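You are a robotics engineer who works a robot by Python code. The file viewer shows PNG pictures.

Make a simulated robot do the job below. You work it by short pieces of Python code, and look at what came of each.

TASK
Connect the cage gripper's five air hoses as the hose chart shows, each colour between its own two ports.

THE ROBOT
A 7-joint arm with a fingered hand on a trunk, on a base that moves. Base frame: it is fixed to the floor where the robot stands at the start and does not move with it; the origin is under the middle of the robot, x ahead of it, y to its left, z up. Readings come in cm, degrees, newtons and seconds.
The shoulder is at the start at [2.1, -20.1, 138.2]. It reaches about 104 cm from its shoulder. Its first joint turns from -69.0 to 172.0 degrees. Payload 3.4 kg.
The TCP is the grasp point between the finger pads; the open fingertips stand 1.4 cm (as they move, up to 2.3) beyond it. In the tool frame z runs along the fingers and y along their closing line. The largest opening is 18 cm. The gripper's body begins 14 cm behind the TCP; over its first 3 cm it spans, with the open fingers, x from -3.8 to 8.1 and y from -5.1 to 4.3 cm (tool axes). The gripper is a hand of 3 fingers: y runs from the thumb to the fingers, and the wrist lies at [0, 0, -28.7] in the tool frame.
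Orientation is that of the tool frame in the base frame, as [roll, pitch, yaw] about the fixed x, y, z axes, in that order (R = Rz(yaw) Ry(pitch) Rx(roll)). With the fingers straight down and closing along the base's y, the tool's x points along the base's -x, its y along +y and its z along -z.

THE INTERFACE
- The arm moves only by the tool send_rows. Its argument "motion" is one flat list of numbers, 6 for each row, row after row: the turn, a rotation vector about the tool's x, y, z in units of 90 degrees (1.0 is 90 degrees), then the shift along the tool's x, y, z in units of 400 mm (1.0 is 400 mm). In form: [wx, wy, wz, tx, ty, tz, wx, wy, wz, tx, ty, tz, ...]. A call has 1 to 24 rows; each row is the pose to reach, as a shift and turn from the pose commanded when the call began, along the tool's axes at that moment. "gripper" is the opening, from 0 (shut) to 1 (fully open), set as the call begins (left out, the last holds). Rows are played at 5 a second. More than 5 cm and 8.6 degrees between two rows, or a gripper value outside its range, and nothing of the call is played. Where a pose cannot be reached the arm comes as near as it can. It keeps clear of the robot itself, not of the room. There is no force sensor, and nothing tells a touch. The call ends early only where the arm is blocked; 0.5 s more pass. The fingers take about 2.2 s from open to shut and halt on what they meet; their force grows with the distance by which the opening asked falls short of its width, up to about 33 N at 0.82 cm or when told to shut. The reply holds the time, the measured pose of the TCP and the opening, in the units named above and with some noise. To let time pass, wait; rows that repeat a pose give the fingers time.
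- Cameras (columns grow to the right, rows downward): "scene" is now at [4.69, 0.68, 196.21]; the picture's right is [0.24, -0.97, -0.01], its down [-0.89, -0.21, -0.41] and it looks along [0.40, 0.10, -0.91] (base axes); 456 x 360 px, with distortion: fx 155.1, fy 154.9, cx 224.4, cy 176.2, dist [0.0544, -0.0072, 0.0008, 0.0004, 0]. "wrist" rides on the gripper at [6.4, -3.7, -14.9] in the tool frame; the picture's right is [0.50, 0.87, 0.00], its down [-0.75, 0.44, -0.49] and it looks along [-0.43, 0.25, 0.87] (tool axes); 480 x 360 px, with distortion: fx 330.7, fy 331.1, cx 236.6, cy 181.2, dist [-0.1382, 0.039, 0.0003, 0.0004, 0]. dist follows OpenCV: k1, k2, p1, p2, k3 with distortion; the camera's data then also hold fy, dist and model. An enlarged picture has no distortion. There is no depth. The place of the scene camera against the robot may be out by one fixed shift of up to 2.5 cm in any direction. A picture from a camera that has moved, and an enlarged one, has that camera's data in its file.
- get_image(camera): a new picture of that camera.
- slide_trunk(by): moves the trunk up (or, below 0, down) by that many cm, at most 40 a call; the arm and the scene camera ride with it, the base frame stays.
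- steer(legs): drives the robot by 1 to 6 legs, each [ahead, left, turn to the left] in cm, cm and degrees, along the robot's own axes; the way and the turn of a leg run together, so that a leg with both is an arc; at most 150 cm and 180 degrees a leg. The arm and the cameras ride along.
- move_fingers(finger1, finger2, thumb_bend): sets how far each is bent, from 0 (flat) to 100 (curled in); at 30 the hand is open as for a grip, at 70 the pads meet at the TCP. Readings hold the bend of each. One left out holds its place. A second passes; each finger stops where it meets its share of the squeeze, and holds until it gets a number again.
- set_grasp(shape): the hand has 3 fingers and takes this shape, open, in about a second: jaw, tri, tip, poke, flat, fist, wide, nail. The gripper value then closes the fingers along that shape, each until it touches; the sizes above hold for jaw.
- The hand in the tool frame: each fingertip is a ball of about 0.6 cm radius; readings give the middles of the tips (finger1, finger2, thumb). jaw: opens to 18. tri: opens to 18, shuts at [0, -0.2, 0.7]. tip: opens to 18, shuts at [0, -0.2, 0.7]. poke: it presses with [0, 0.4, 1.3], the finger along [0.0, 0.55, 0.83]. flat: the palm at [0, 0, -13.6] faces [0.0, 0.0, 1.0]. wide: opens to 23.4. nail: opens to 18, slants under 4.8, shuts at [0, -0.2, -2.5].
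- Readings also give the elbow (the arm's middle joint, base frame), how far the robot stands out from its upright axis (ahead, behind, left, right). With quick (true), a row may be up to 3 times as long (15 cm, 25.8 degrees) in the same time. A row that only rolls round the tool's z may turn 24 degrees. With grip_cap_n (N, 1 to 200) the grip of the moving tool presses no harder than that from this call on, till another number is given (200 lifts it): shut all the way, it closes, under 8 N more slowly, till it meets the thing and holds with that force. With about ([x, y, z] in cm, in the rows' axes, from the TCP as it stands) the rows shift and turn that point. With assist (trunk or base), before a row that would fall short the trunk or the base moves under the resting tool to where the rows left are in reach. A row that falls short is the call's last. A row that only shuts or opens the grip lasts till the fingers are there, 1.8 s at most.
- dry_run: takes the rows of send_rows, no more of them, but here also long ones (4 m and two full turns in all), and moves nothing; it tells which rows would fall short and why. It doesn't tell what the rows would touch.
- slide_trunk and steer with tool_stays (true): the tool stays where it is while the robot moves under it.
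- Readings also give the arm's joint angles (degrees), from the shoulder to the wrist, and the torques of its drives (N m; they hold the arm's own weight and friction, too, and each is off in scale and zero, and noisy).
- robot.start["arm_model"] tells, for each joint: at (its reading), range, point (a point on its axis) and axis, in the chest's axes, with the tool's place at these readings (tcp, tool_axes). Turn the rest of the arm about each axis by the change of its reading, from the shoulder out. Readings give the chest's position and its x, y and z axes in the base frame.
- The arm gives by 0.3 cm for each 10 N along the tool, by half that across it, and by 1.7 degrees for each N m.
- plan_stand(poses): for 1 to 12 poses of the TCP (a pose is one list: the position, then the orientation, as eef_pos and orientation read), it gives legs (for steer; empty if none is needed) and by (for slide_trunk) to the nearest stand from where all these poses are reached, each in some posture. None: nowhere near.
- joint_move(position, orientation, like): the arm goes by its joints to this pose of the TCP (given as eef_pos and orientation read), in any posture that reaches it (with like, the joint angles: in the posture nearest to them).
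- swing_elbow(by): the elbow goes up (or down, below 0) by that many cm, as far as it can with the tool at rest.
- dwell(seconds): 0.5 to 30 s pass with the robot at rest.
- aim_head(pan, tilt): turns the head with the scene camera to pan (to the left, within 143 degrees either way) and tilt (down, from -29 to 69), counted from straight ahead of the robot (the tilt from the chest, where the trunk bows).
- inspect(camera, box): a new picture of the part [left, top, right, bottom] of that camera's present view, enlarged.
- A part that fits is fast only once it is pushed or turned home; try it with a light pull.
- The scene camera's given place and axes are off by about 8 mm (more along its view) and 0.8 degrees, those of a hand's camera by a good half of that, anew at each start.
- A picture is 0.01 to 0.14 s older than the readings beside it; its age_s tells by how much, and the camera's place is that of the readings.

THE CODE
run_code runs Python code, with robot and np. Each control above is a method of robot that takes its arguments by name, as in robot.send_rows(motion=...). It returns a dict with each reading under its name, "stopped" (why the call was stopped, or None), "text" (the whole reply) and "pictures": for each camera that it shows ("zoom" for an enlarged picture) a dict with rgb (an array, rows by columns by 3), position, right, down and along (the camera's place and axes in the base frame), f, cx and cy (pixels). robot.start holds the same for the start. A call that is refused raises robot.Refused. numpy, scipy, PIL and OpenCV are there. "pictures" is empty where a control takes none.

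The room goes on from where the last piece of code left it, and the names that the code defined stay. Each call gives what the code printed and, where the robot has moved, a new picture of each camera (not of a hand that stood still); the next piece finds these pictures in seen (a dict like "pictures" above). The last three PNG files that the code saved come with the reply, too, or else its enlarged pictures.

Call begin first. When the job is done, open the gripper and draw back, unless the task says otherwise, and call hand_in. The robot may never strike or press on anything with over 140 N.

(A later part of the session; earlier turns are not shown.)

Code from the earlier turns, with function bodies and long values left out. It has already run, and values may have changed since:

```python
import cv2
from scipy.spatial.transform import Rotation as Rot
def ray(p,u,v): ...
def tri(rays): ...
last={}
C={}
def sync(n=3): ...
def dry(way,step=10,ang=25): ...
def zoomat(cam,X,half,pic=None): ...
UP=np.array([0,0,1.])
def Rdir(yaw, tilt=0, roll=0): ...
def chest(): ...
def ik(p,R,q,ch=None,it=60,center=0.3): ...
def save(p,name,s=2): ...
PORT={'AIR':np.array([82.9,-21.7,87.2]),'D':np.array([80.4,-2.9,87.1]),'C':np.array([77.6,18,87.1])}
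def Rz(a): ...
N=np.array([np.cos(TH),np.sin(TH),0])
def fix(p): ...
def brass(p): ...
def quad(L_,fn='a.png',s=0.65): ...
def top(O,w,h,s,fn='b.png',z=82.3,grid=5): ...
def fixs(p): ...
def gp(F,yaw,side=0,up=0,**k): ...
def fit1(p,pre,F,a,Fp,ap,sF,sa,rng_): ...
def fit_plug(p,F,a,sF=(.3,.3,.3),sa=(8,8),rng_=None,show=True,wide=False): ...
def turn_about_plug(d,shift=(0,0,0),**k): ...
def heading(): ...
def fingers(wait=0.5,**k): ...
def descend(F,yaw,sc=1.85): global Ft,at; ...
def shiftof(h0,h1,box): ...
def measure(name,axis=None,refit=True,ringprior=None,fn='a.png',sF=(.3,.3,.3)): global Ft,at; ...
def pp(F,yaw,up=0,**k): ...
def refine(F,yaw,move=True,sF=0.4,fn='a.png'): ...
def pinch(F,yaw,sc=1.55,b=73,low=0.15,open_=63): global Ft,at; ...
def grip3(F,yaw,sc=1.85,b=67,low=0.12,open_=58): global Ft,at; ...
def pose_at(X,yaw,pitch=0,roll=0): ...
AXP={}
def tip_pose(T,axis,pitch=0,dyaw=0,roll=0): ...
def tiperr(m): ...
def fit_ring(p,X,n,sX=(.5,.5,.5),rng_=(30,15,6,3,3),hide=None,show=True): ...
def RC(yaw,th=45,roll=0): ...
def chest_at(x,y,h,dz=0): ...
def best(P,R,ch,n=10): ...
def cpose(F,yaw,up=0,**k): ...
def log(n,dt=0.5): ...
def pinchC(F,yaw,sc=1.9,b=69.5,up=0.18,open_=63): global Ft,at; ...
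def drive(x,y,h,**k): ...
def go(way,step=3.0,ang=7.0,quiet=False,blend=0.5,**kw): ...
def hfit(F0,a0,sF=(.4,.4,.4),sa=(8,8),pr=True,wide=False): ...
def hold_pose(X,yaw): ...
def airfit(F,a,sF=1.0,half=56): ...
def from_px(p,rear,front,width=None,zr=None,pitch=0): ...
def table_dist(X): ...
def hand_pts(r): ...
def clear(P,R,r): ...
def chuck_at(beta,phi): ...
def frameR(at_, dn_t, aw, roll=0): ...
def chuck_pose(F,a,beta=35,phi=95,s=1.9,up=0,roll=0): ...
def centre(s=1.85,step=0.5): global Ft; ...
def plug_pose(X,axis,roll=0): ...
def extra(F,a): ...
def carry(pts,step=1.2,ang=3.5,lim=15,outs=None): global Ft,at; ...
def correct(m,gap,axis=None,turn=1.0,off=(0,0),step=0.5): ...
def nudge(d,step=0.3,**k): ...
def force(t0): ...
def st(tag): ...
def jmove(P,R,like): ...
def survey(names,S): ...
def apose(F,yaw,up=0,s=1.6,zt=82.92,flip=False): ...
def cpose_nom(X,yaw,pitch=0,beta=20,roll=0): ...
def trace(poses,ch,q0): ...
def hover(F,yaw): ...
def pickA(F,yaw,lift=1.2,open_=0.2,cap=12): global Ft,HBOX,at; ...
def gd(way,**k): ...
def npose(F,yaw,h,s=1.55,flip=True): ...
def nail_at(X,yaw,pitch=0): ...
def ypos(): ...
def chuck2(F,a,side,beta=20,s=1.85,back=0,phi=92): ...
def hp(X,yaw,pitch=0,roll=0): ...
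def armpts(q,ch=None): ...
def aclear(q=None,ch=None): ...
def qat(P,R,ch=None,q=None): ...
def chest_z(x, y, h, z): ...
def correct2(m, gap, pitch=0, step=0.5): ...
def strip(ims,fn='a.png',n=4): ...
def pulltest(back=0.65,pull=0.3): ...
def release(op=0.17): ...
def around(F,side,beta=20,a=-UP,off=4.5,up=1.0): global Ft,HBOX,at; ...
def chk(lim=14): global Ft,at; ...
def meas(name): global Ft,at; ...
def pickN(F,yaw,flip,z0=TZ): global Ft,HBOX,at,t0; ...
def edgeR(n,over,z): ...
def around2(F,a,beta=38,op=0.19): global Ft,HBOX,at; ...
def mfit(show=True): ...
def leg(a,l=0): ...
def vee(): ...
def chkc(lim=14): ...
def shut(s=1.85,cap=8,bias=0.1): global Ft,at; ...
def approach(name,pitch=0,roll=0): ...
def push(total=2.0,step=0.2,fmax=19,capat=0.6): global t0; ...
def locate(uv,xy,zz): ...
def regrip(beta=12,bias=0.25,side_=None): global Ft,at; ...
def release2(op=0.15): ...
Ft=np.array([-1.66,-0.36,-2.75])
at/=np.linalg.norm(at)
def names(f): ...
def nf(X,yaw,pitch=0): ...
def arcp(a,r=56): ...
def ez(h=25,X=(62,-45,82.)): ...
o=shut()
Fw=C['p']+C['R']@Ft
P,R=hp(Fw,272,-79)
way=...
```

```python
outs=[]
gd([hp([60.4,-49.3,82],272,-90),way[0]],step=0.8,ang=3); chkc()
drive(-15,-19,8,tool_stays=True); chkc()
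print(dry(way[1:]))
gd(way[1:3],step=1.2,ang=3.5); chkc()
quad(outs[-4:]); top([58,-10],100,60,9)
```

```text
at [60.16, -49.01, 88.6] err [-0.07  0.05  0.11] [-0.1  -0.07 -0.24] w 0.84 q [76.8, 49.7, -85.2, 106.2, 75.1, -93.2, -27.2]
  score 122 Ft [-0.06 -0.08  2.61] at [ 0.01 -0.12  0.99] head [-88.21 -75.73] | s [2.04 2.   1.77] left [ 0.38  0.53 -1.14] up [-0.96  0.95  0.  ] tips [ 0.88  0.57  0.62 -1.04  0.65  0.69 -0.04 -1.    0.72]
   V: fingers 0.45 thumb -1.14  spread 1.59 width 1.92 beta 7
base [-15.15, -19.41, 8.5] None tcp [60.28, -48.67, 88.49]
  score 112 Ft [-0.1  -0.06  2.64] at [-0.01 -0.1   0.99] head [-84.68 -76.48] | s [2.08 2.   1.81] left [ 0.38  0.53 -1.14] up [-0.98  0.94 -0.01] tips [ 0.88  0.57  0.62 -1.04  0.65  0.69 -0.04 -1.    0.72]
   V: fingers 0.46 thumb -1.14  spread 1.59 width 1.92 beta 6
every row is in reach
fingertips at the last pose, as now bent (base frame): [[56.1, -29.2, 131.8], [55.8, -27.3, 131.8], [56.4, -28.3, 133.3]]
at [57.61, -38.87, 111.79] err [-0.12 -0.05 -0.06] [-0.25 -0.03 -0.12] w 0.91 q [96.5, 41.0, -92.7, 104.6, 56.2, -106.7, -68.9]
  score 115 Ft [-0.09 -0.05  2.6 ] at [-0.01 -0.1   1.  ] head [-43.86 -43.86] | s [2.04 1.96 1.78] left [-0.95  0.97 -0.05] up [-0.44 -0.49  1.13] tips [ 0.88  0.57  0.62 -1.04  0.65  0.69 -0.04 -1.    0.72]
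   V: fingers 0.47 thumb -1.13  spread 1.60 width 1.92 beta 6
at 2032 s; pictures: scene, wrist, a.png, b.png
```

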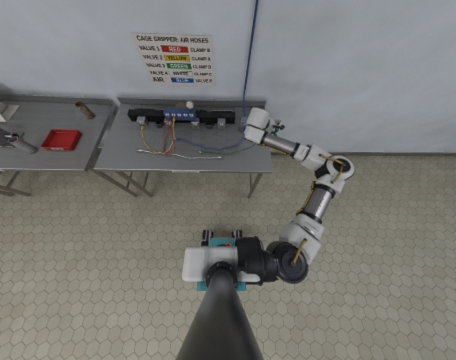

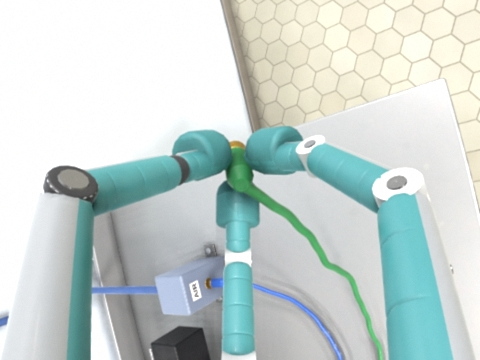

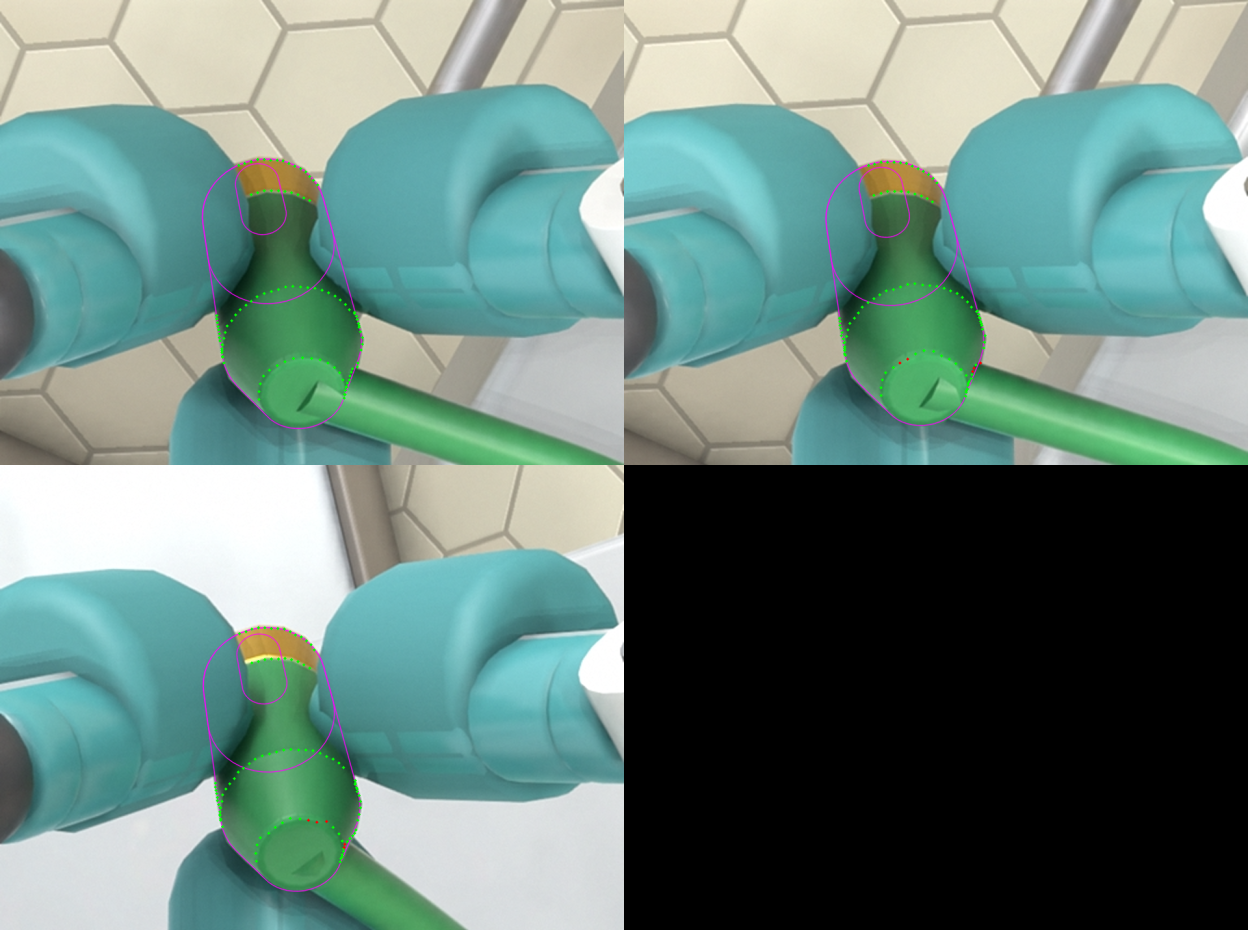

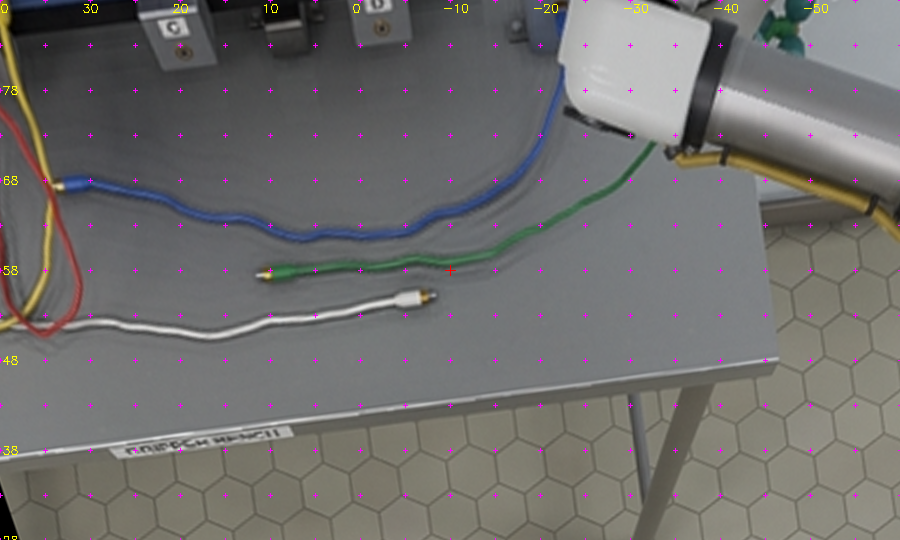

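```python
outs=[]
gd([hp([59,-34,122],345,-25),hp([58,-28,132],368,-10)],step=1.3,ang=3.5); chkc()
print(last['trunk travel left (down, up)'],last['chest position'])
r=robot.slide_trunk(by=min(14,last['trunk travel left (down, up)'][1]-1)); last.update(r); sync(); print(r['stopped'],C['p'])
gd([hp([57,-26,152],368,-5)],step=1.2,ang=3); chkc()
p=zoomat('scene',np.array([56,-22,90.]),35)
quad(outs[-2:]+[cv2.resize(p['rgb'],(960,720))])
```

```text
at [55.45, -28.33, 132.7] err [-0.07  0.09  0.05] [ 0.07 -0.12  0.36] w 0.88 q [104.2, 58.1, -92.3, 131.3, 27.3, -75.0, -96.6]
  score 111 Ft [-0.11 -0.04  2.6 ] at [-0.02 -0.09  1.  ] head [  8.53 -10.12] | s [2.04 1.95 1.78] left [-0.95  0.96 -0.04] up [-0.43 -0.51  1.13] tips [ 0.88  0.57  0.62 -1.04  0.65  0.69 -0.04 -1.    0.72]
   V: fingers 0.47 thumb -1.13  spread 1.60 width 1.92 beta 5
[-37.8, 16.4] [-13.81, -19.39, 127.21]
None [ 55.47 -28.37 146.55]
at [54.44, -26.4, 152.64] err [-0.03  0.02  0.22] [ 0.27 -0.01 -0.39] w 0.9 q [90.3, 50.1, -72.0, 129.2, 23.6, -85.0, -105.4]
  score 103 Ft [-0.12 -0.05  2.6 ] at [-0.02 -0.1   0.99] head [ 8.12 -4.62] | s [2.06 1.95 1.78] left [-0.96  0.96 -0.05] up [-0.42 -0.51  1.13] tips [ 0.88  0.57  0.62 -1.04  0.65  0.69 -0.04 -1.    0.72]
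   V: fingers 0.47 thumb -1.13  spread 1.60 width 1.92 beta 6
at 2050 s; pictures: scene, wrist, a.png
```

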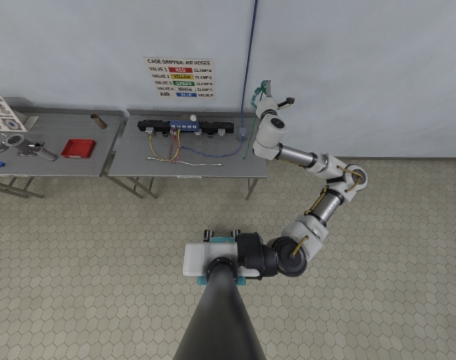

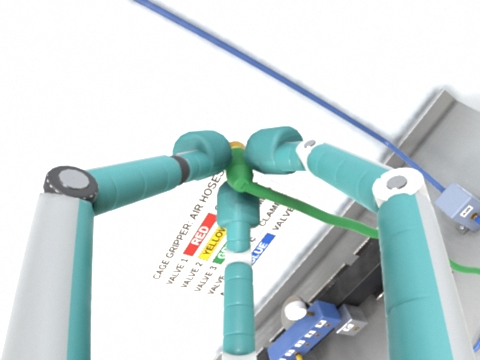

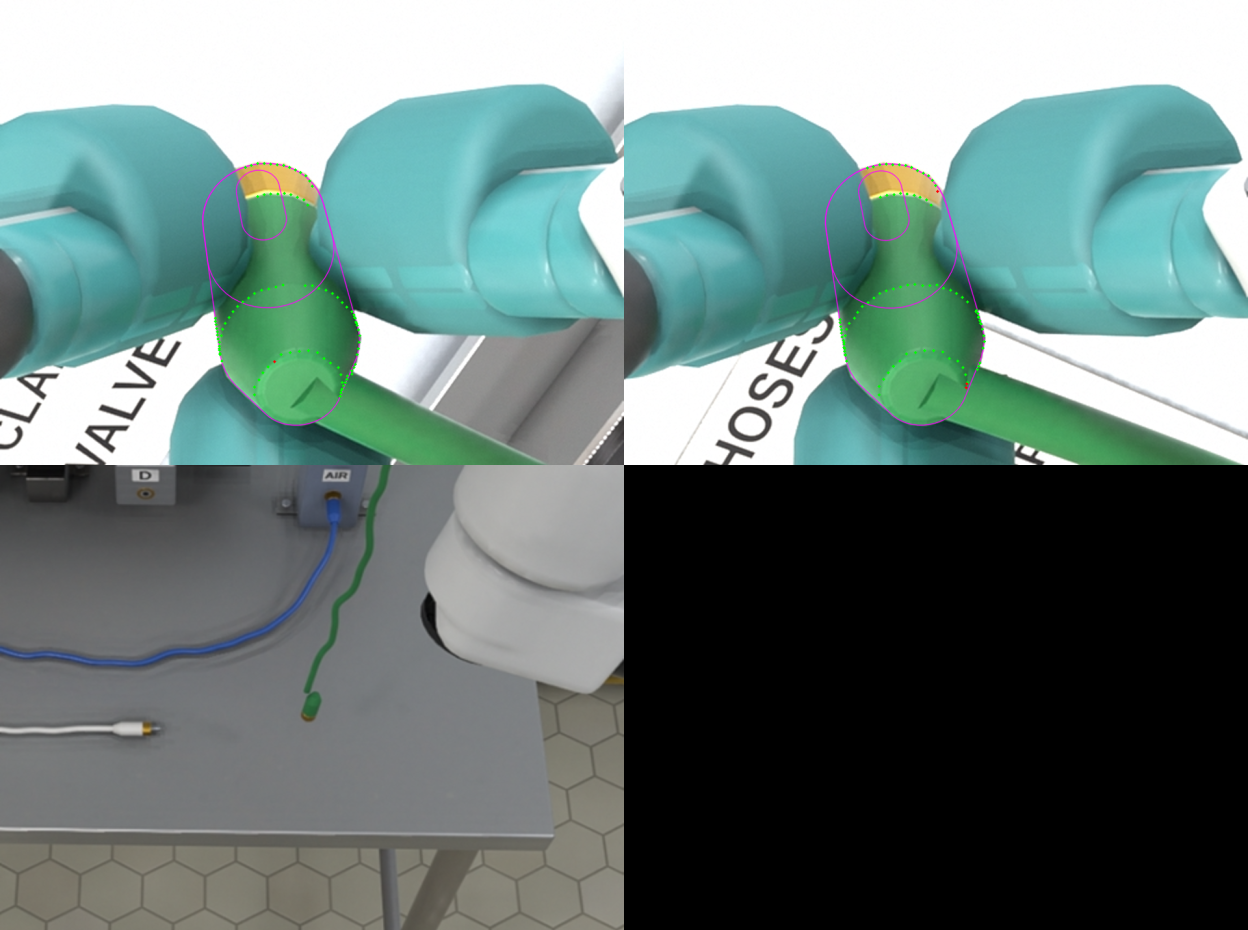

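```python
outs=[]
drive(-35.5,-3.4,8); robot.dwell(seconds=1.5); chkc()
Fw=C['p']+C['R']@Ft; print(Fw)
gd([hp([36.5,-10,135],8,-4)],step=1.5)
r=robot.slide_trunk(by=130-last['chest position'][2]); last.update(r); sync(); print(r['stopped'],C['p'],last['joint angles'])
drive(-34,28,9,tool_stays=True); chkc()
print(last['joint angles'],aclear())
p=zoomat('scene',np.array([36,-10,80.]),35); quad(outs[-1:]+[cv2.resize(p['rgb'],(960,720))])
```

```text
base [-35.56, -2.21, 8.3] None tcp [33.9, -9.28, 152.61]
  score 111 Ft [-0.07 -0.12  2.49] at [-0.01 -0.12  0.99] head [ 7.07 -3.5 ] | s [1.9  1.83 1.67] left [-0.97  0.91 -0.08] up [-0.5  -0.53  1.08] tips [ 0.91  0.6   0.67 -0.97  0.61  0.73  0.03 -1.    0.7 ]
   V: fingers 0.51 thumb -1.08  spread 1.59 width 1.88 beta 7
[ 36.28  -8.79 152.45]
at [34.32, -11.03, 135.17] err [ 0.26 -0.64 -0.17] [0.06 0.1  0.08] w 1.0 q [70.4, 56.4, -80.2, 131.2, -0.8, -75.0, -95.3]
None [ 34.27 -11.11 124.18] [61.1, 53.8, -68.7, 131.8, -1.6, -76.5, -102.1]
base [-33.81, 28.42, 8.0] None tcp [34.1, -11.32, 124.14]
  score 102 Ft [-0.1  -0.02  2.54] at [-0.02 -0.08  1.  ] head [ 8.9  -6.18] | s [1.92 1.84 1.76] left [-0.95  0.92 -0.09] up [-0.35 -0.48  1.12] tips [ 0.9   0.47  0.68 -0.97  0.61  0.73  0.03 -1.    0.7 ]
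   V: fingers 0.41 thumb -1.12  spread 1.54 width 1.87 beta 5
[52.6, 102.1, -68.1, 120.0, -16.7, -20.7, -69.9] 49.8
at 2085 s; pictures: scene, wrist, a.png
```

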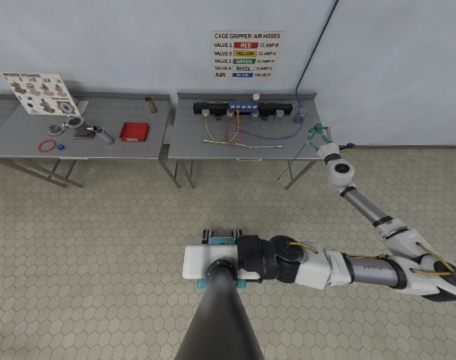

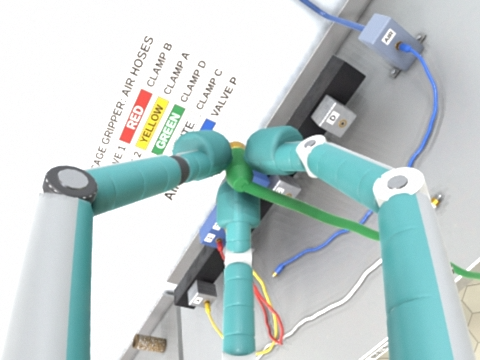

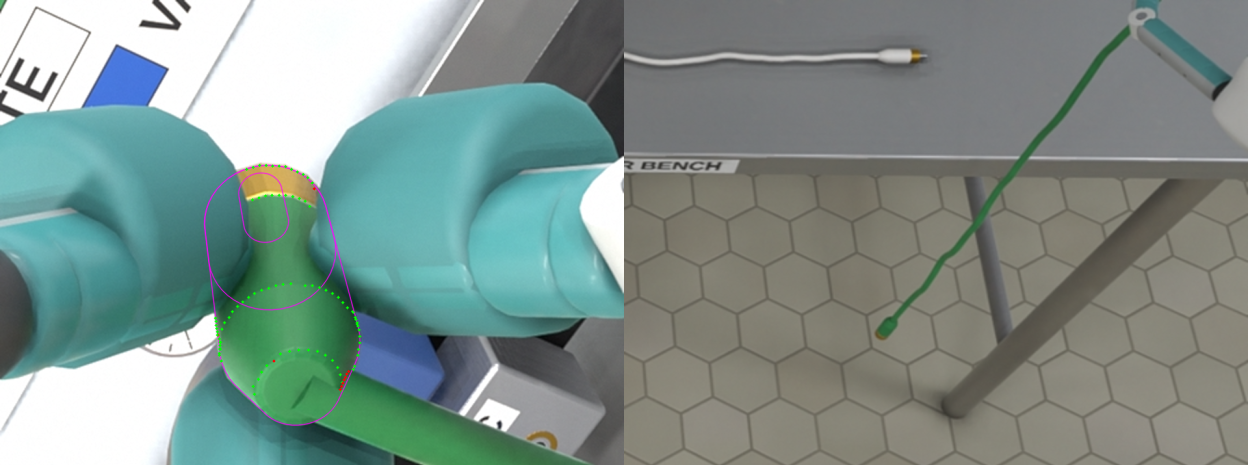

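```python
outs=[]
gd([hp([36.5,-9.5,113],8,-4)],step=1.5)
leg(26); chkc()
Fw=C['p']+C['R']@Ft; print(Fw,last['robot x, y, heading'],last['chest position'])
D_=PORT['D']
w2=[hp(D_-12*N+[0,0,10],8.2,-2),hp(D_-7*N+[0,0,1],8.2,-2),hp(D_,8.2,-2)]
print(trace([(C['p'],C['R'])]+w2,chest(),last['joint angles']))
for P,R in w2: q=qat(P,R); print(q,aclear(q[0]))
print(dry(w2))
top([58,0],100,60,9)
```

```text
at [34.01, -9.85, 113.42] err [-0.    0.04  0.06] [-0.02  0.08 -0.12] w 0.99 q [56.9, 95.2, -85.8, 113.7, -47.7, -29.1, -45.3]
base [-8.45, 31.91, 8.0] None X [ 61.97  -5.9  113.06]
  score 103 Ft [-0.07 -0.03  2.49] at [-0.02 -0.07  1.  ] head [ 7.64 -4.43] | s [1.87 1.78 1.71] left [-0.94  0.93 -0.07] up [-0.5  -0.51  1.1 ] tips [ 0.9   0.61  0.68 -0.97  0.61  0.73  0.03 -1.    0.7 ]
   V: fingers 0.51 thumb -1.10  spread 1.61 width 1.87 beta 4
[ 61.92  -5.93 113.07] [-8.43, 31.91, 8.0] [-7.84, 31.16, 130.29]
(32, [[49, 95, -79, 112, -50, -28, -41], [35, 75, -72, 87, -76, -33, -22], [36, 61, -71, 65, -92, -32, -7], [47, 51, -80, 48, -101, -29, 6]])
(array([ 52.12,  76.13, -93.36,  86.94, -72.94, -37.45, -19.44]), np.float64(0.0), 54, array([ 11.32, -22.57, 122.43])) 11.7
(array([ 49.88,  61.61, -94.64,  65.08, -81.92, -39.  ,  -6.75]), np.float64(0.0), 52, array([ 16.92, -17.46, 116.28])) 3.7
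(array([ 53.56,  51.1 , -93.75,  47.41, -91.36, -33.71,   5.11]), np.float64(0.0), 45, array([ 21.56, -12.35, 114.02])) 3.5
every row is in reach
fingertips at the last pose, as now bent (base frame): [[77.3, -4.6, 87.0], [77.1, -2.7, 87.0], [77.4, -3.7, 88.6]]
at 2095 s; pictures: scene, wrist, b.png
```

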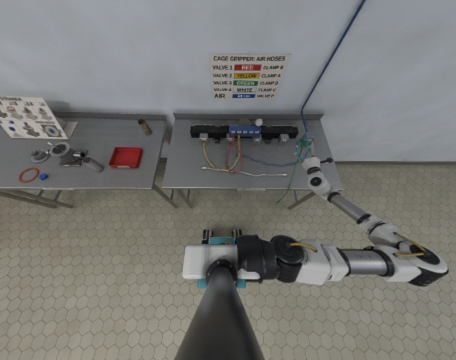

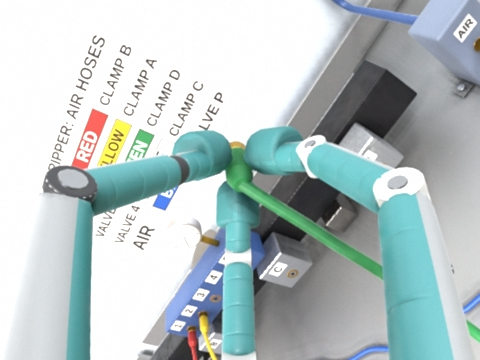

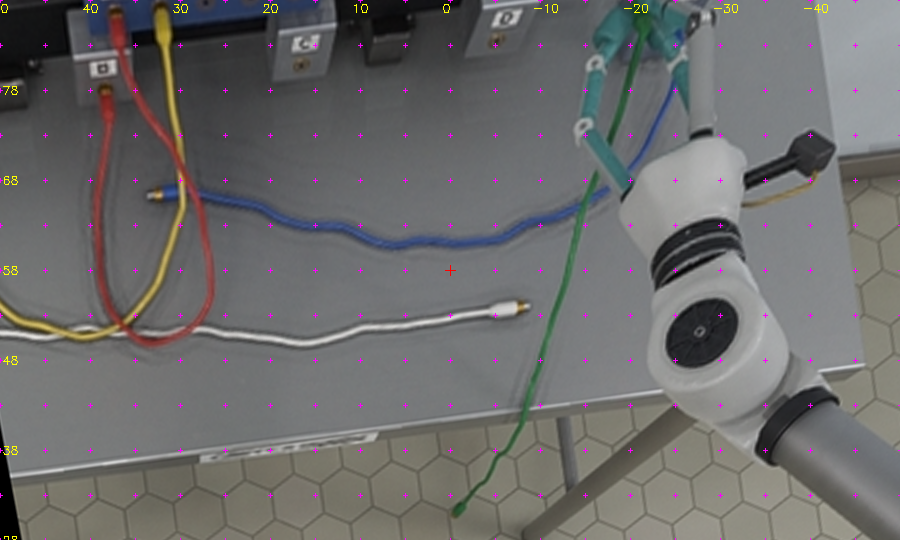

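```python
for pit in(-2,-4):
    P,R=hp(D_,8.2,pit); print(pit,clear(P,R,last),aclear(qat(P,R)[0]))
outs=[]
gd([w2[0]],step=1.2,ang=3); chkc()
m=approach('D',-3,0)
```

```text
Traceback (most recent call last):
  File "code221", line 2, in <module>
    P,R=hp(D_,8.2,pit); print(pit,clear(P,R,last),aclear(qat(P,R)[0]))
                                  ~~~~~^^^^^^^^^^
  File "code71", line 18, in clear
    H=hand_pts(r);return (table_dist(P+H[:,:3]@R.T)-H[:,3]).min()
  File "code71", line 11, in hand_pts
    u=np.array([np.cos(np.radians(az)),np.sin(np.radians(az)),0]);k=r-1.3
                                                                    ~^~~~
TypeError: unsupported operand type(s) for -: 'dict' and 'float'
at 2095 s; pictures: none, as the robot has not moved
```

```python
for pit in(-2,-3,-4):
    P,R=hp(D_,8.2,pit); print(pit,clear(P,R,1.2),clear(P,R,2.0),aclear(qat(P,R)[0]))
outs=[]
gd([w2[0]],step=1.2,ang=3); chkc()
m=approach('D',-3,0)
```

```text
-2 2.5422107825799514 2.3427111979259876 3.5
-3 2.7129974848212384 2.5137990278100033 4.1
-4 2.884341755722383 2.6855051041335627 4.7
at [64.64, -5.49, 97.68] err [-0.1   0.04 -0.1 ] [ 0.02 -0.07 -0.35] w 0.98 q [48.5, 76.4, -89.1, 88.8, -71.2, -37.7, -22.9]
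  score 101 Ft [ 0.01 -0.07  2.36] at [-0.01 -0.07  1.  ] head [ 7.31 -2.04] | s [1.73 1.67 1.59] left [-0.88  0.99 -0.01] up [-0.56 -0.57  1.04] tips [ 0.9   0.61  0.68 -0.97  0.61  0.73  0.03 -1.    0.7 ]
   V: fingers 0.56 thumb -1.04  spread 1.61 width 1.87 beta 4
arm clear 5.1
  score 99 Ft [-0.03 -0.03  2.4 ] at [-0.01 -0.06  1.  ] head [ 8.61 -5.59] | s [1.77 1.69 1.63] left [-0.9   0.96 -0.04] up [-0.53 -0.53  1.07] tips [ 0.9   0.61  0.68 -0.97  0.61  0.73  0.03 -1.    0.7 ]
   V: fingers 0.53 thumb -1.07  spread 1.61 width 1.87 beta 4
fit: n 87 inl 84 score 99 sd [0.02 0.01 0.05] [0.25 0.16]
  plug moved in hand [-0. -0.  0.] [ 0.01 -0.03 -0.  ] tips [[0.9, 0.61, 0.68], [-0.97, 0.61, 0.73], [0.03, -1.0, 0.7]]
ring: n 144 inl 137 med 0.27 sd [0.01 0.01 0.04]
  port - collar (ahead,left,up): ring [ 6.88 -0.26 -1.01]  by map [ 6.9  -0.36 -0.76]  plug dir (left,up) deg [ 0.56 -5.54]  port seen at [79.03 -3.34 87.3 ]
fit: n 86 inl 80 score 96 sd [0.02 0.01 0.05] [0.26 0.17]
  plug moved in hand [-0. -0.  0.] [ 0.03 -0.08 -0.  ] tips [[0.9, 0.61, 0.68], [-0.97, 0.61, 0.73], [0.03, -1.0, 0.7]]
ring: n 144 inl 140 med 0.38 sd [0.01 0.01 0.03]
  port - collar (ahead,left,up): ring [ 4.89  0.02 -0.06]  by map [ 4.85 -0.02  0.13]  plug dir (left,up) deg [-0.22 -2.77]  port seen at [79.09 -3.39 87.36]
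fit: n 87 inl 84 score 100 sd [0.02 0.01 0.05] [0.25 0.16]
  plug moved in hand [0.   0.05 0.03] [0.25 0.78 0.05] tips [[0.9, 0.61, 0.68], [-0.97, 0.61, 0.73], [0.03, -1.0, 0.7]]
ring: n 129 inl 122 med 0.28 sd [0.01 0.01 0.04]
  port - collar (ahead,left,up): ring [ 3.72  0.   -0.03]  by map [3.74 0.02 0.14]  plug dir (left,up) deg [-0.47 -4.  ]  port seen at [79.04 -3.45 87.37]
[2.8  0.01 0.03] 4.0 [50.8, 57.9, -92.5, 59.5, -85.1, -35.3, -3.9]
at 2110 s; pictures: scene, wrist, a.png
```

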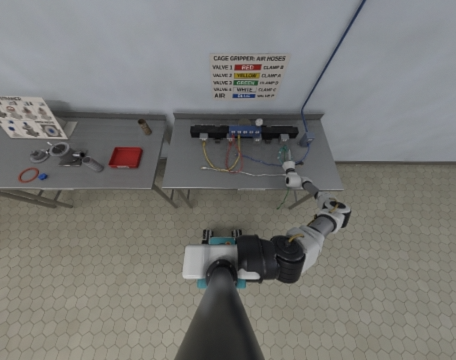

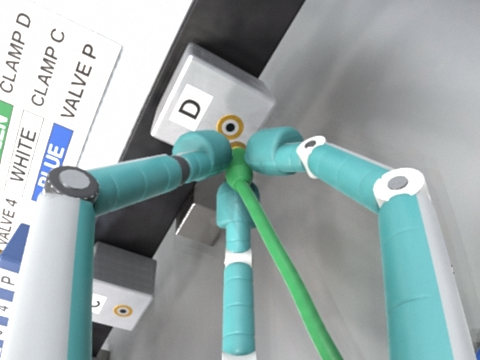

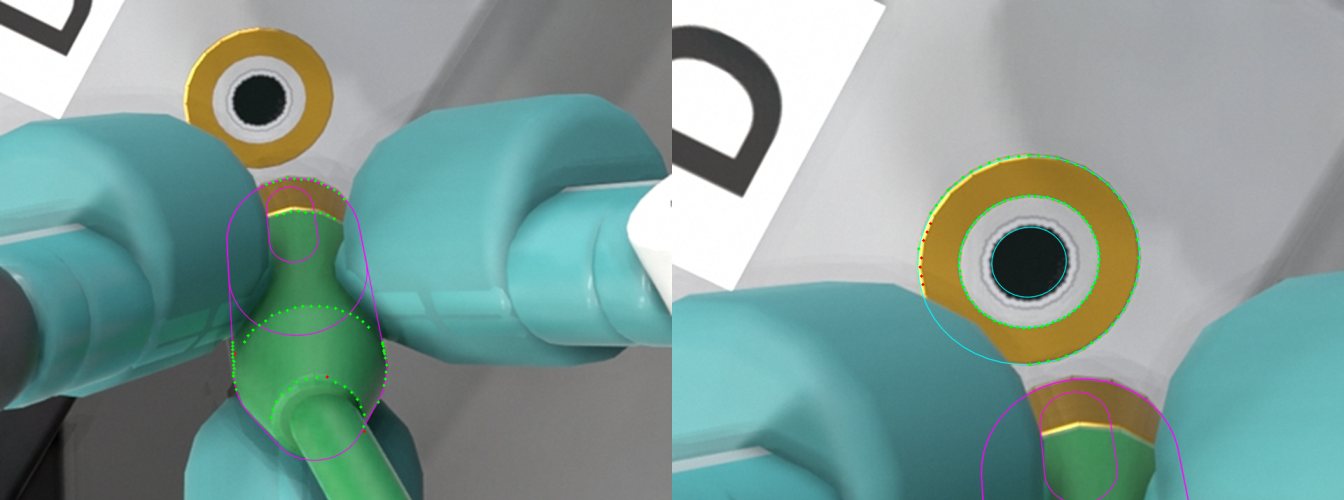

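```python
correct2(m,1.4,-2)
s,ims=push(2.0); strip(ims)
```

```text
0.20 [ 0.5  0.1 -0.4] lag [0.19 0.02 0.  ] [ 0.9  0.6  0.7 -1.   0.6  0.7  0.  -1.   0.7]
0.40 [ 2.3  1.  -1.2] lag [ 0.01 -0.03 -0.02] [ 0.9  0.6  0.7 -1.   0.8  0.7  0.  -1.   0.7]
0.60 [ 3.   0.3 -0.8] lag [-0.09 -0.06 -0.11] [ 0.9  0.6  0.7 -1.   0.6  0.6  0.  -0.9  0.6]
0.80 [ 4.8  0.7 -0.5] lag [-0.2  -0.13 -0.14] [ 0.9  0.6  0.7 -1.   0.6  0.6  0.  -0.9  0.6]
1.00 [ 8.4  0.1 -1.1] lag [-0.22 -0.08  0.  ] [ 0.9  0.6  0.7 -1.   0.6  0.6 -0.  -1.   0.6]
1.20 [ 8.7  0.7 -1.1] lag [-0.42 -0.02 -0.02] [ 0.9  0.5  0.7 -0.8  0.6  0.7  0.  -1.   0.7]
1.40 [12.3  0.4 -1. ] lag [-0.51 -0.08 -0.17] [ 0.9  0.5  0.7 -1.   0.6  0.6  0.  -1.   0.6]
1.60 [10.9  0.8 -2.2] lag [-0.38 -0.16 -0.12] [ 0.9  0.5  0.7 -1.   0.6  0.6 -0.  -0.9  0.7]
1.80 [12.1  1.  -2.2] lag [-0.4  -0.1  -0.03] [ 0.9  0.5  0.7 -1.   0.6  0.6 -0.  -0.9  0.7]
2.00 [17.1 -0.1 -3.4] lag [-0.5  -0.21 -0.15] [ 0.9  0.5  0.6 -1.   0.6  0.6  0.  -1.   0.6]
at 2128 s; pictures: scene, wrist, a.png
```

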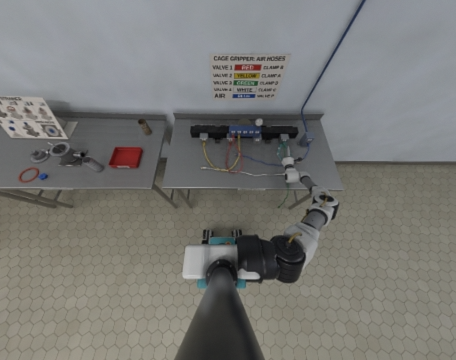

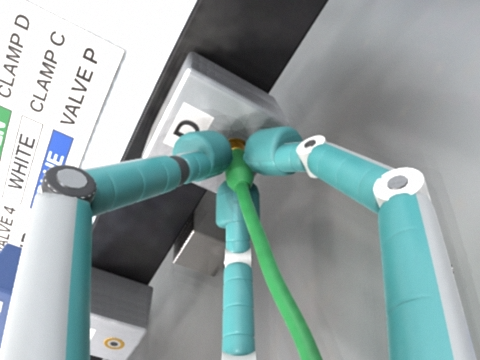

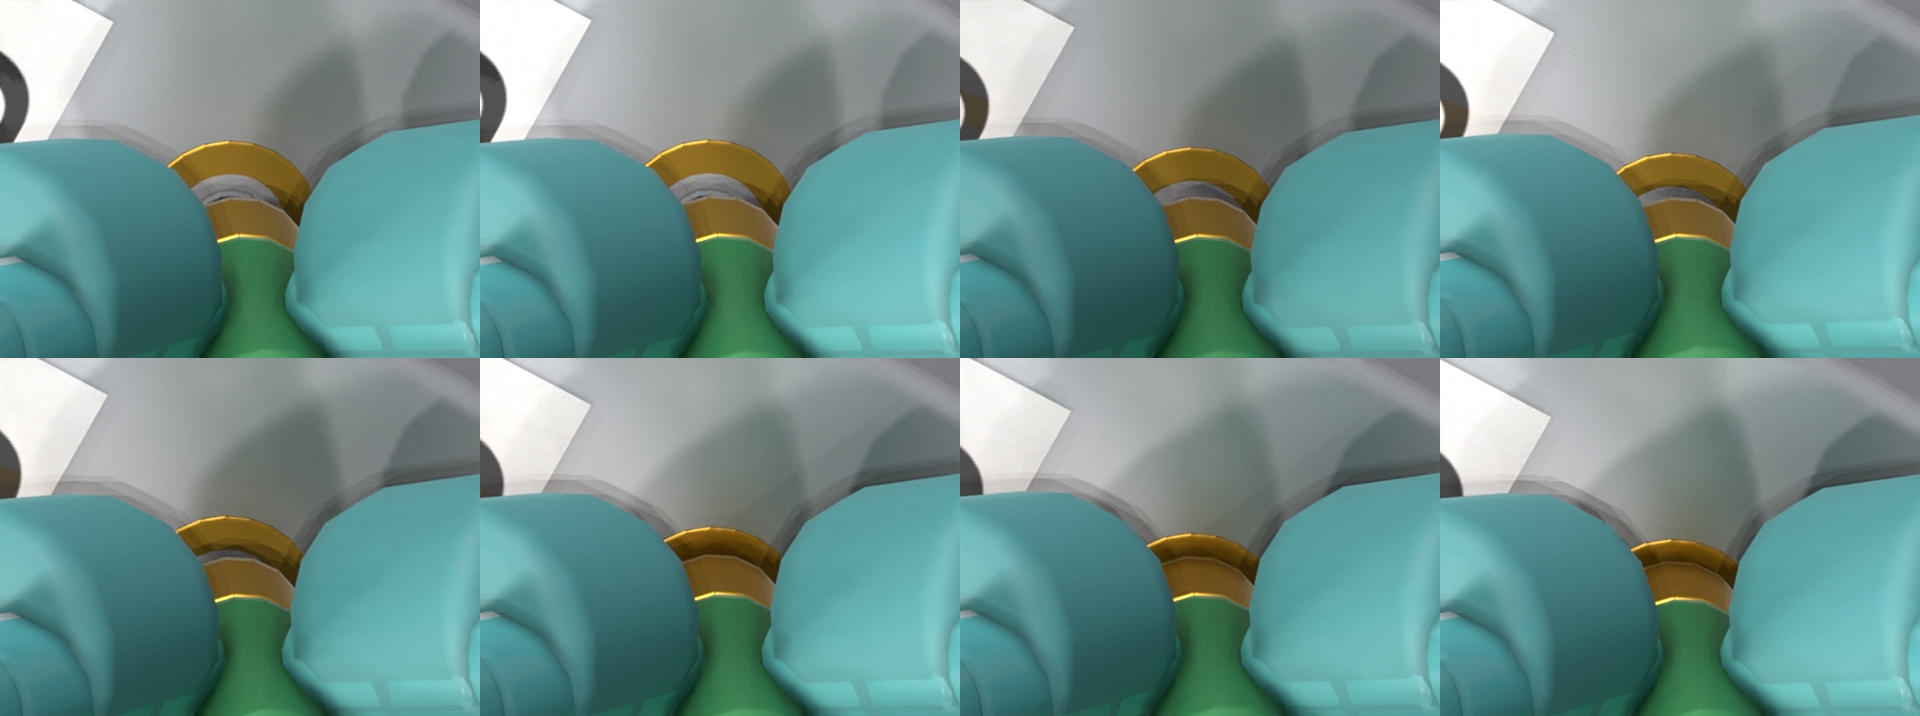

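```python
x=pulltest(0.55,0.3)
print(type(x))
```

```text
neutral [ 3.44  0.94 -0.93] lag [-0.13 -0.05 -0.12] [[0.87, 0.53, 0.69], [-0.89, 0.56, 0.65], [0.03, -1.01, 0.72]]
pull [-1.92  1.3   0.72] lag [ 0.15 -0.   -0.12] [[0.87, 0.53, 0.69], [-1.04, 0.57, 0.64], [0.03, -1.01, 0.72]]
neutral [ 2.59  1.87 -0.93] lag [-0.11  0.   -0.13] [[0.87, 0.53, 0.69], [-0.85, 0.59, 0.7], [0.03, -1.01, 0.72]]
<class 'list'>
at 2132 s; pictures: scene, wrist, 2738_zoom.png, 2741_zoom.png, 2744_zoom.png
```

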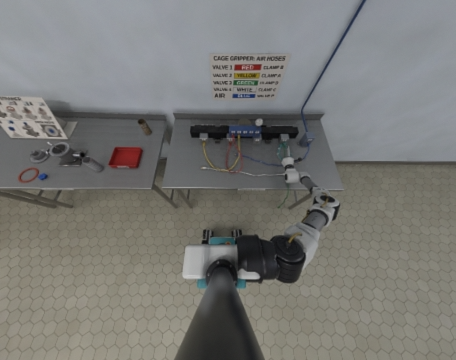

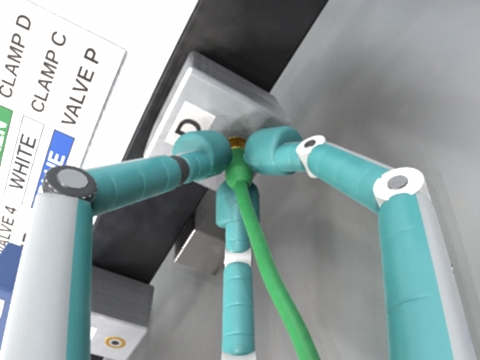

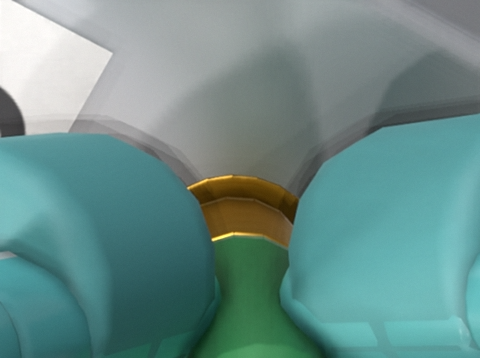

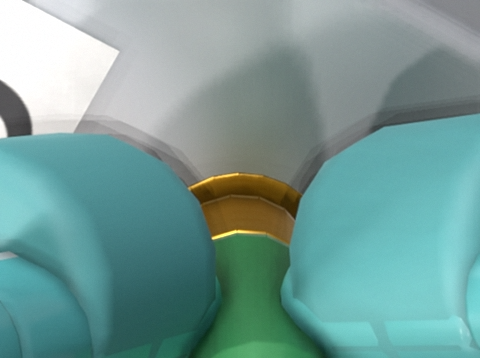

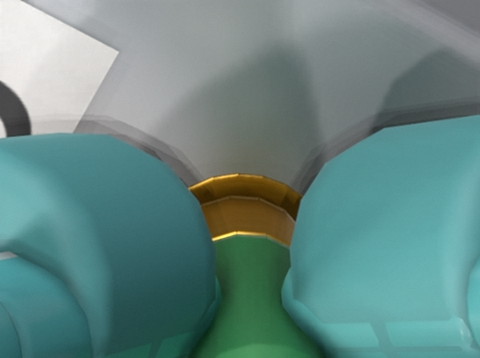

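```python
x=pulltest(0.1,0.35); strip(x)
```

```text
neutral [ 3.11  1.58 -0.92] lag [-0.01  0.   -0.13] [[0.87, 0.53, 0.69], [-0.85, 0.59, 0.7], [0.03, -1.01, 0.72]]
pull [-2.92 -0.3  -0.71] lag [ 0.28 -0.03 -0.14] [[0.87, 0.53, 0.69], [-0.94, 0.62, 0.75], [0.03, -1.01, 0.72]]
neutral [ 0.71  1.04 -1.12] lag [-0.04 -0.02 -0.15] [[0.87, 0.53, 0.69], [-0.94, 0.62, 0.75], [0.03, -1.01, 0.72]]
at 2137 s; pictures: scene, wrist, a.png
```

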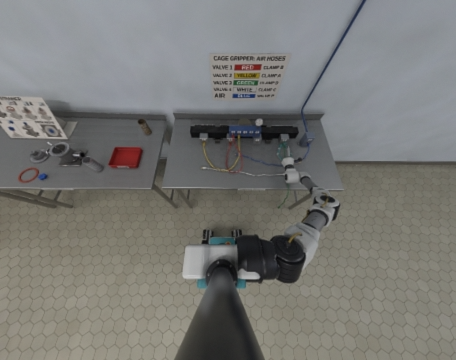

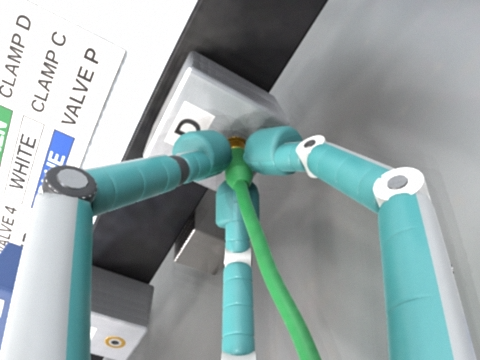

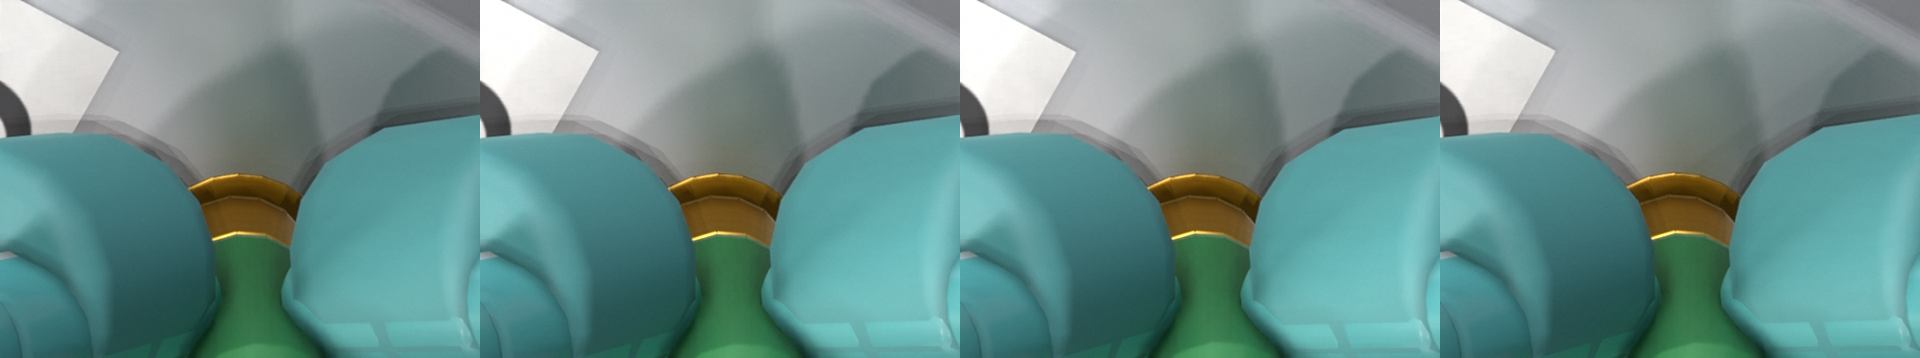

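```python
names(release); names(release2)
x=release()
print(C['p'])
top([58,0],100,70,9)
```

```text
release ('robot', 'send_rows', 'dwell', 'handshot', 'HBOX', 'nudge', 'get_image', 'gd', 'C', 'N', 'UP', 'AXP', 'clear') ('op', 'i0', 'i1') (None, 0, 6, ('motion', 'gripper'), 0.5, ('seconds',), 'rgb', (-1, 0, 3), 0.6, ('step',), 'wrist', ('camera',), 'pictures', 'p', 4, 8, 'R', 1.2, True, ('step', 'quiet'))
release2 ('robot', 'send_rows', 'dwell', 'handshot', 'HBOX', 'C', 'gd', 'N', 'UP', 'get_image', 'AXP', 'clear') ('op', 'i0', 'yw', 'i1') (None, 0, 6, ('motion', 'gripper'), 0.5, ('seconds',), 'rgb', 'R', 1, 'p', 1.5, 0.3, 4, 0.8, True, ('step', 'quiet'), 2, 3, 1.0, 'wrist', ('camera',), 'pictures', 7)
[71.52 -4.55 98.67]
at 2144 s; pictures: scene, wrist, b.png
```

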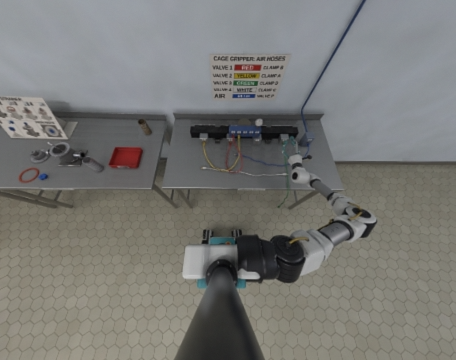

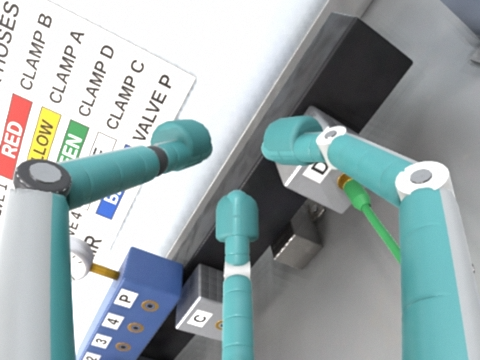

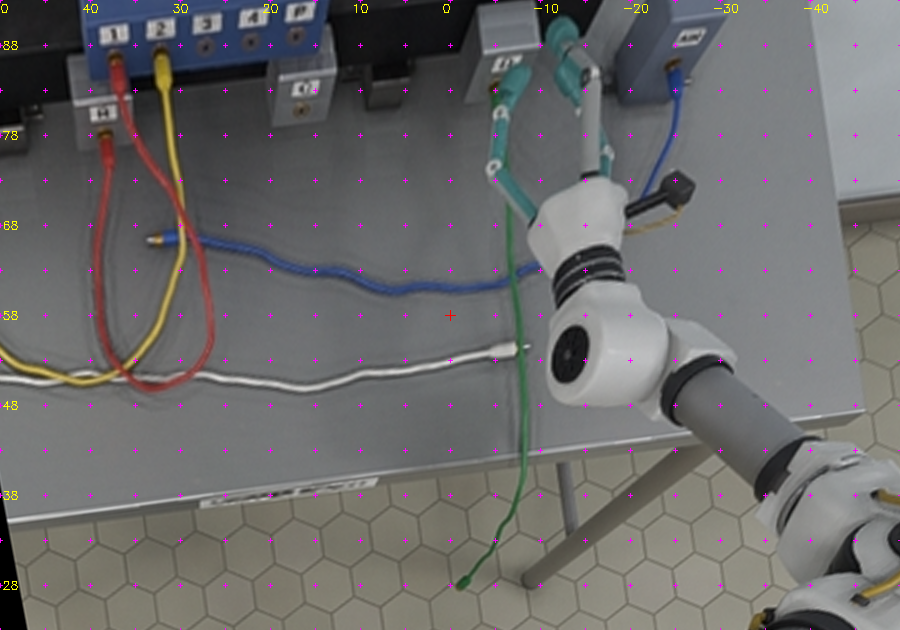

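```python
gd([(C['p']+np.array([-6,3,10.]),C['R'])],step=2)
drive(-30,24,8)
print(C['p'],last['joint angles'])
w=[cpose_nom([38,5,106],330,-40,10),(np.array([30,5,100.]),Rdir(380,0))]
print(dry(w)); gd(w,step=2.5,ang=6)
drive(-34,4,8,tool_stays=True)
p=zoomat('scene',np.array([36,-9,65.]),25); save(p,'a.png',2); print(last['joint angles'])
```

```text
at [65.51, -1.9, 108.37] err [-0.01 -0.35 -0.3 ] [-0.05 -0.03  0.05] w 3.07 q [55.7, 80.9, -86.8, 101.5, -55.3, -33.4, -40.6]
base [-30.43, 23.56, 8.2] None tcp [43.79, -10.02, 108.5]
[ 43.75 -10.05 108.52] [55.7, 81.0, -86.7, 101.4, -55.6, -33.4, -40.2]
every row is in reach
fingertips at the last pose, as now bent (base frame): [[27.8, 5.4, 99.3], [31.3, 6.7, 99.3], [30.7, 3.0, 99.3]]
at [30.06, 5.23, 99.96] err [ 0.06  0.23 -0.04] [ 0.06  0.13 -0.2 ] w 3.08 q [74.1, 51.8, -70.3, 107.1, 81.9, -99.3, -48.8]
base [-34.0, 4.03, 7.7] None tcp [29.78, 5.19, 99.91]
[78.7, 25.5, -75.0, 89.5, 78.8, -99.7, -40.3]
at 2160 s; pictures: scene, wrist, a.png
```

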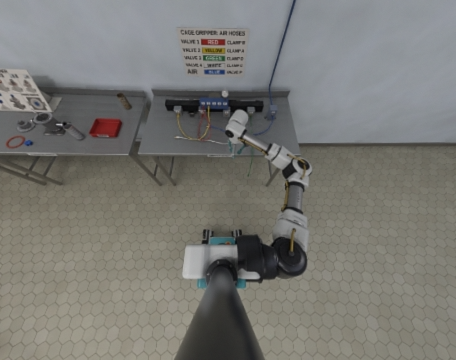

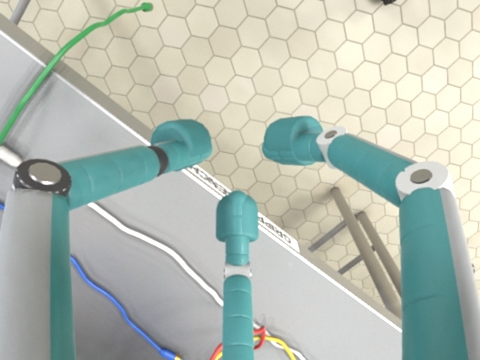

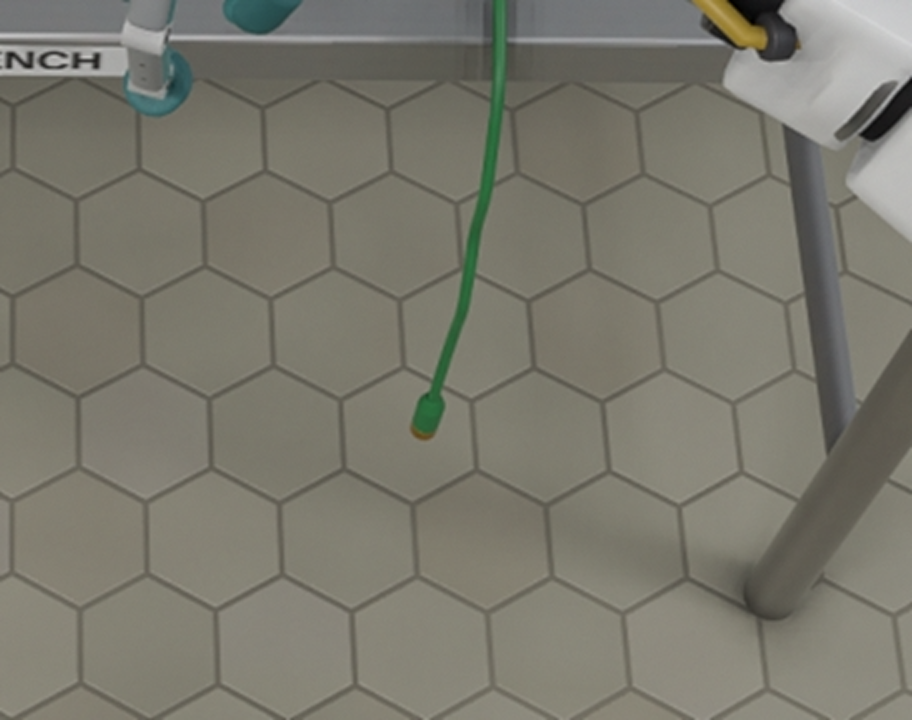

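```python
w=fix(robot.get_image(camera='wrist')['pictures']['wrist'])
X,e=tri([ray(p,424/2,430/2),ray(w,150,7)]); print(X,e)
F=X.copy(); side=N.copy()
P,R=chuck2(F,-UP,side,20)
w=[(np.array([22,0,98.]),Rdir(330,0)),(P-8*side+20*UP,R),(P-6*side+7*UP,R),(P,R)]
print(trace([(C['p'],C['R'])]+w,chest(),last['joint angles'])); print(dry(w)); print(P,clear(P,R,2.4))
```

```text
[34.64 -8.55 59.64] [0.3857949216787867, 0.38579492167878815]
(27, [[90, 28, -92, 89, 90, -88, -40], [91, 40, -96, 111, 88, -84, 19], [55, 53, -83, 113, 43, -69, 65], [40, 43, -76, 93, 34, -60, 58], [41, 29, -73, 67, 36, -50, 46]])
every row is in reach
fingertips at the last pose, as now bent (base frame): [[35.4, -6.6, 61.8], [36.1, -10.2, 61.9], [32.7, -9.0, 60.7]]
[34.39 -8.59 62.19] 9.005106101691194
at 2160 s; pictures: scene, wrist
```

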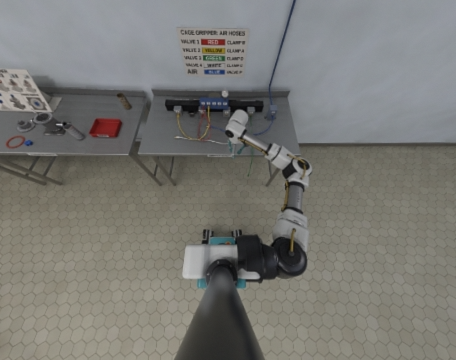

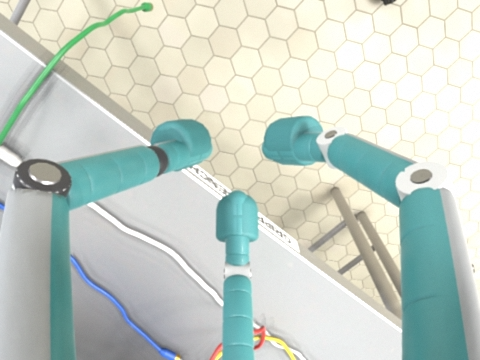

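```python
r=robot.send_rows(motion=[0]*6,gripper=0.22); last.update(r)
gd(w[:2]+[(P-7*side+9*UP,R)],step=2.5,ang=6)
AXP.clear(); F1,a,o,v=airfit(F,-UP,2.0); quad([o],s=1)
```

```text
at [27.49, -9.65, 71.14] err [ 0.03 -0.06 -0.05] [-0.01 -0.01  0.12] w 4.03 q [40.5, 44.4, -75.4, 98.3, 33.5, -63.4, 59.1]
fit: n 61 inl 46 score 51 sd [0.12 0.04 0.17] [0.39 0.82]
F [30.85 -8.01 63.95] head [-154.72  -79.01]
at 2166 s; pictures: scene, wrist, a.png
```

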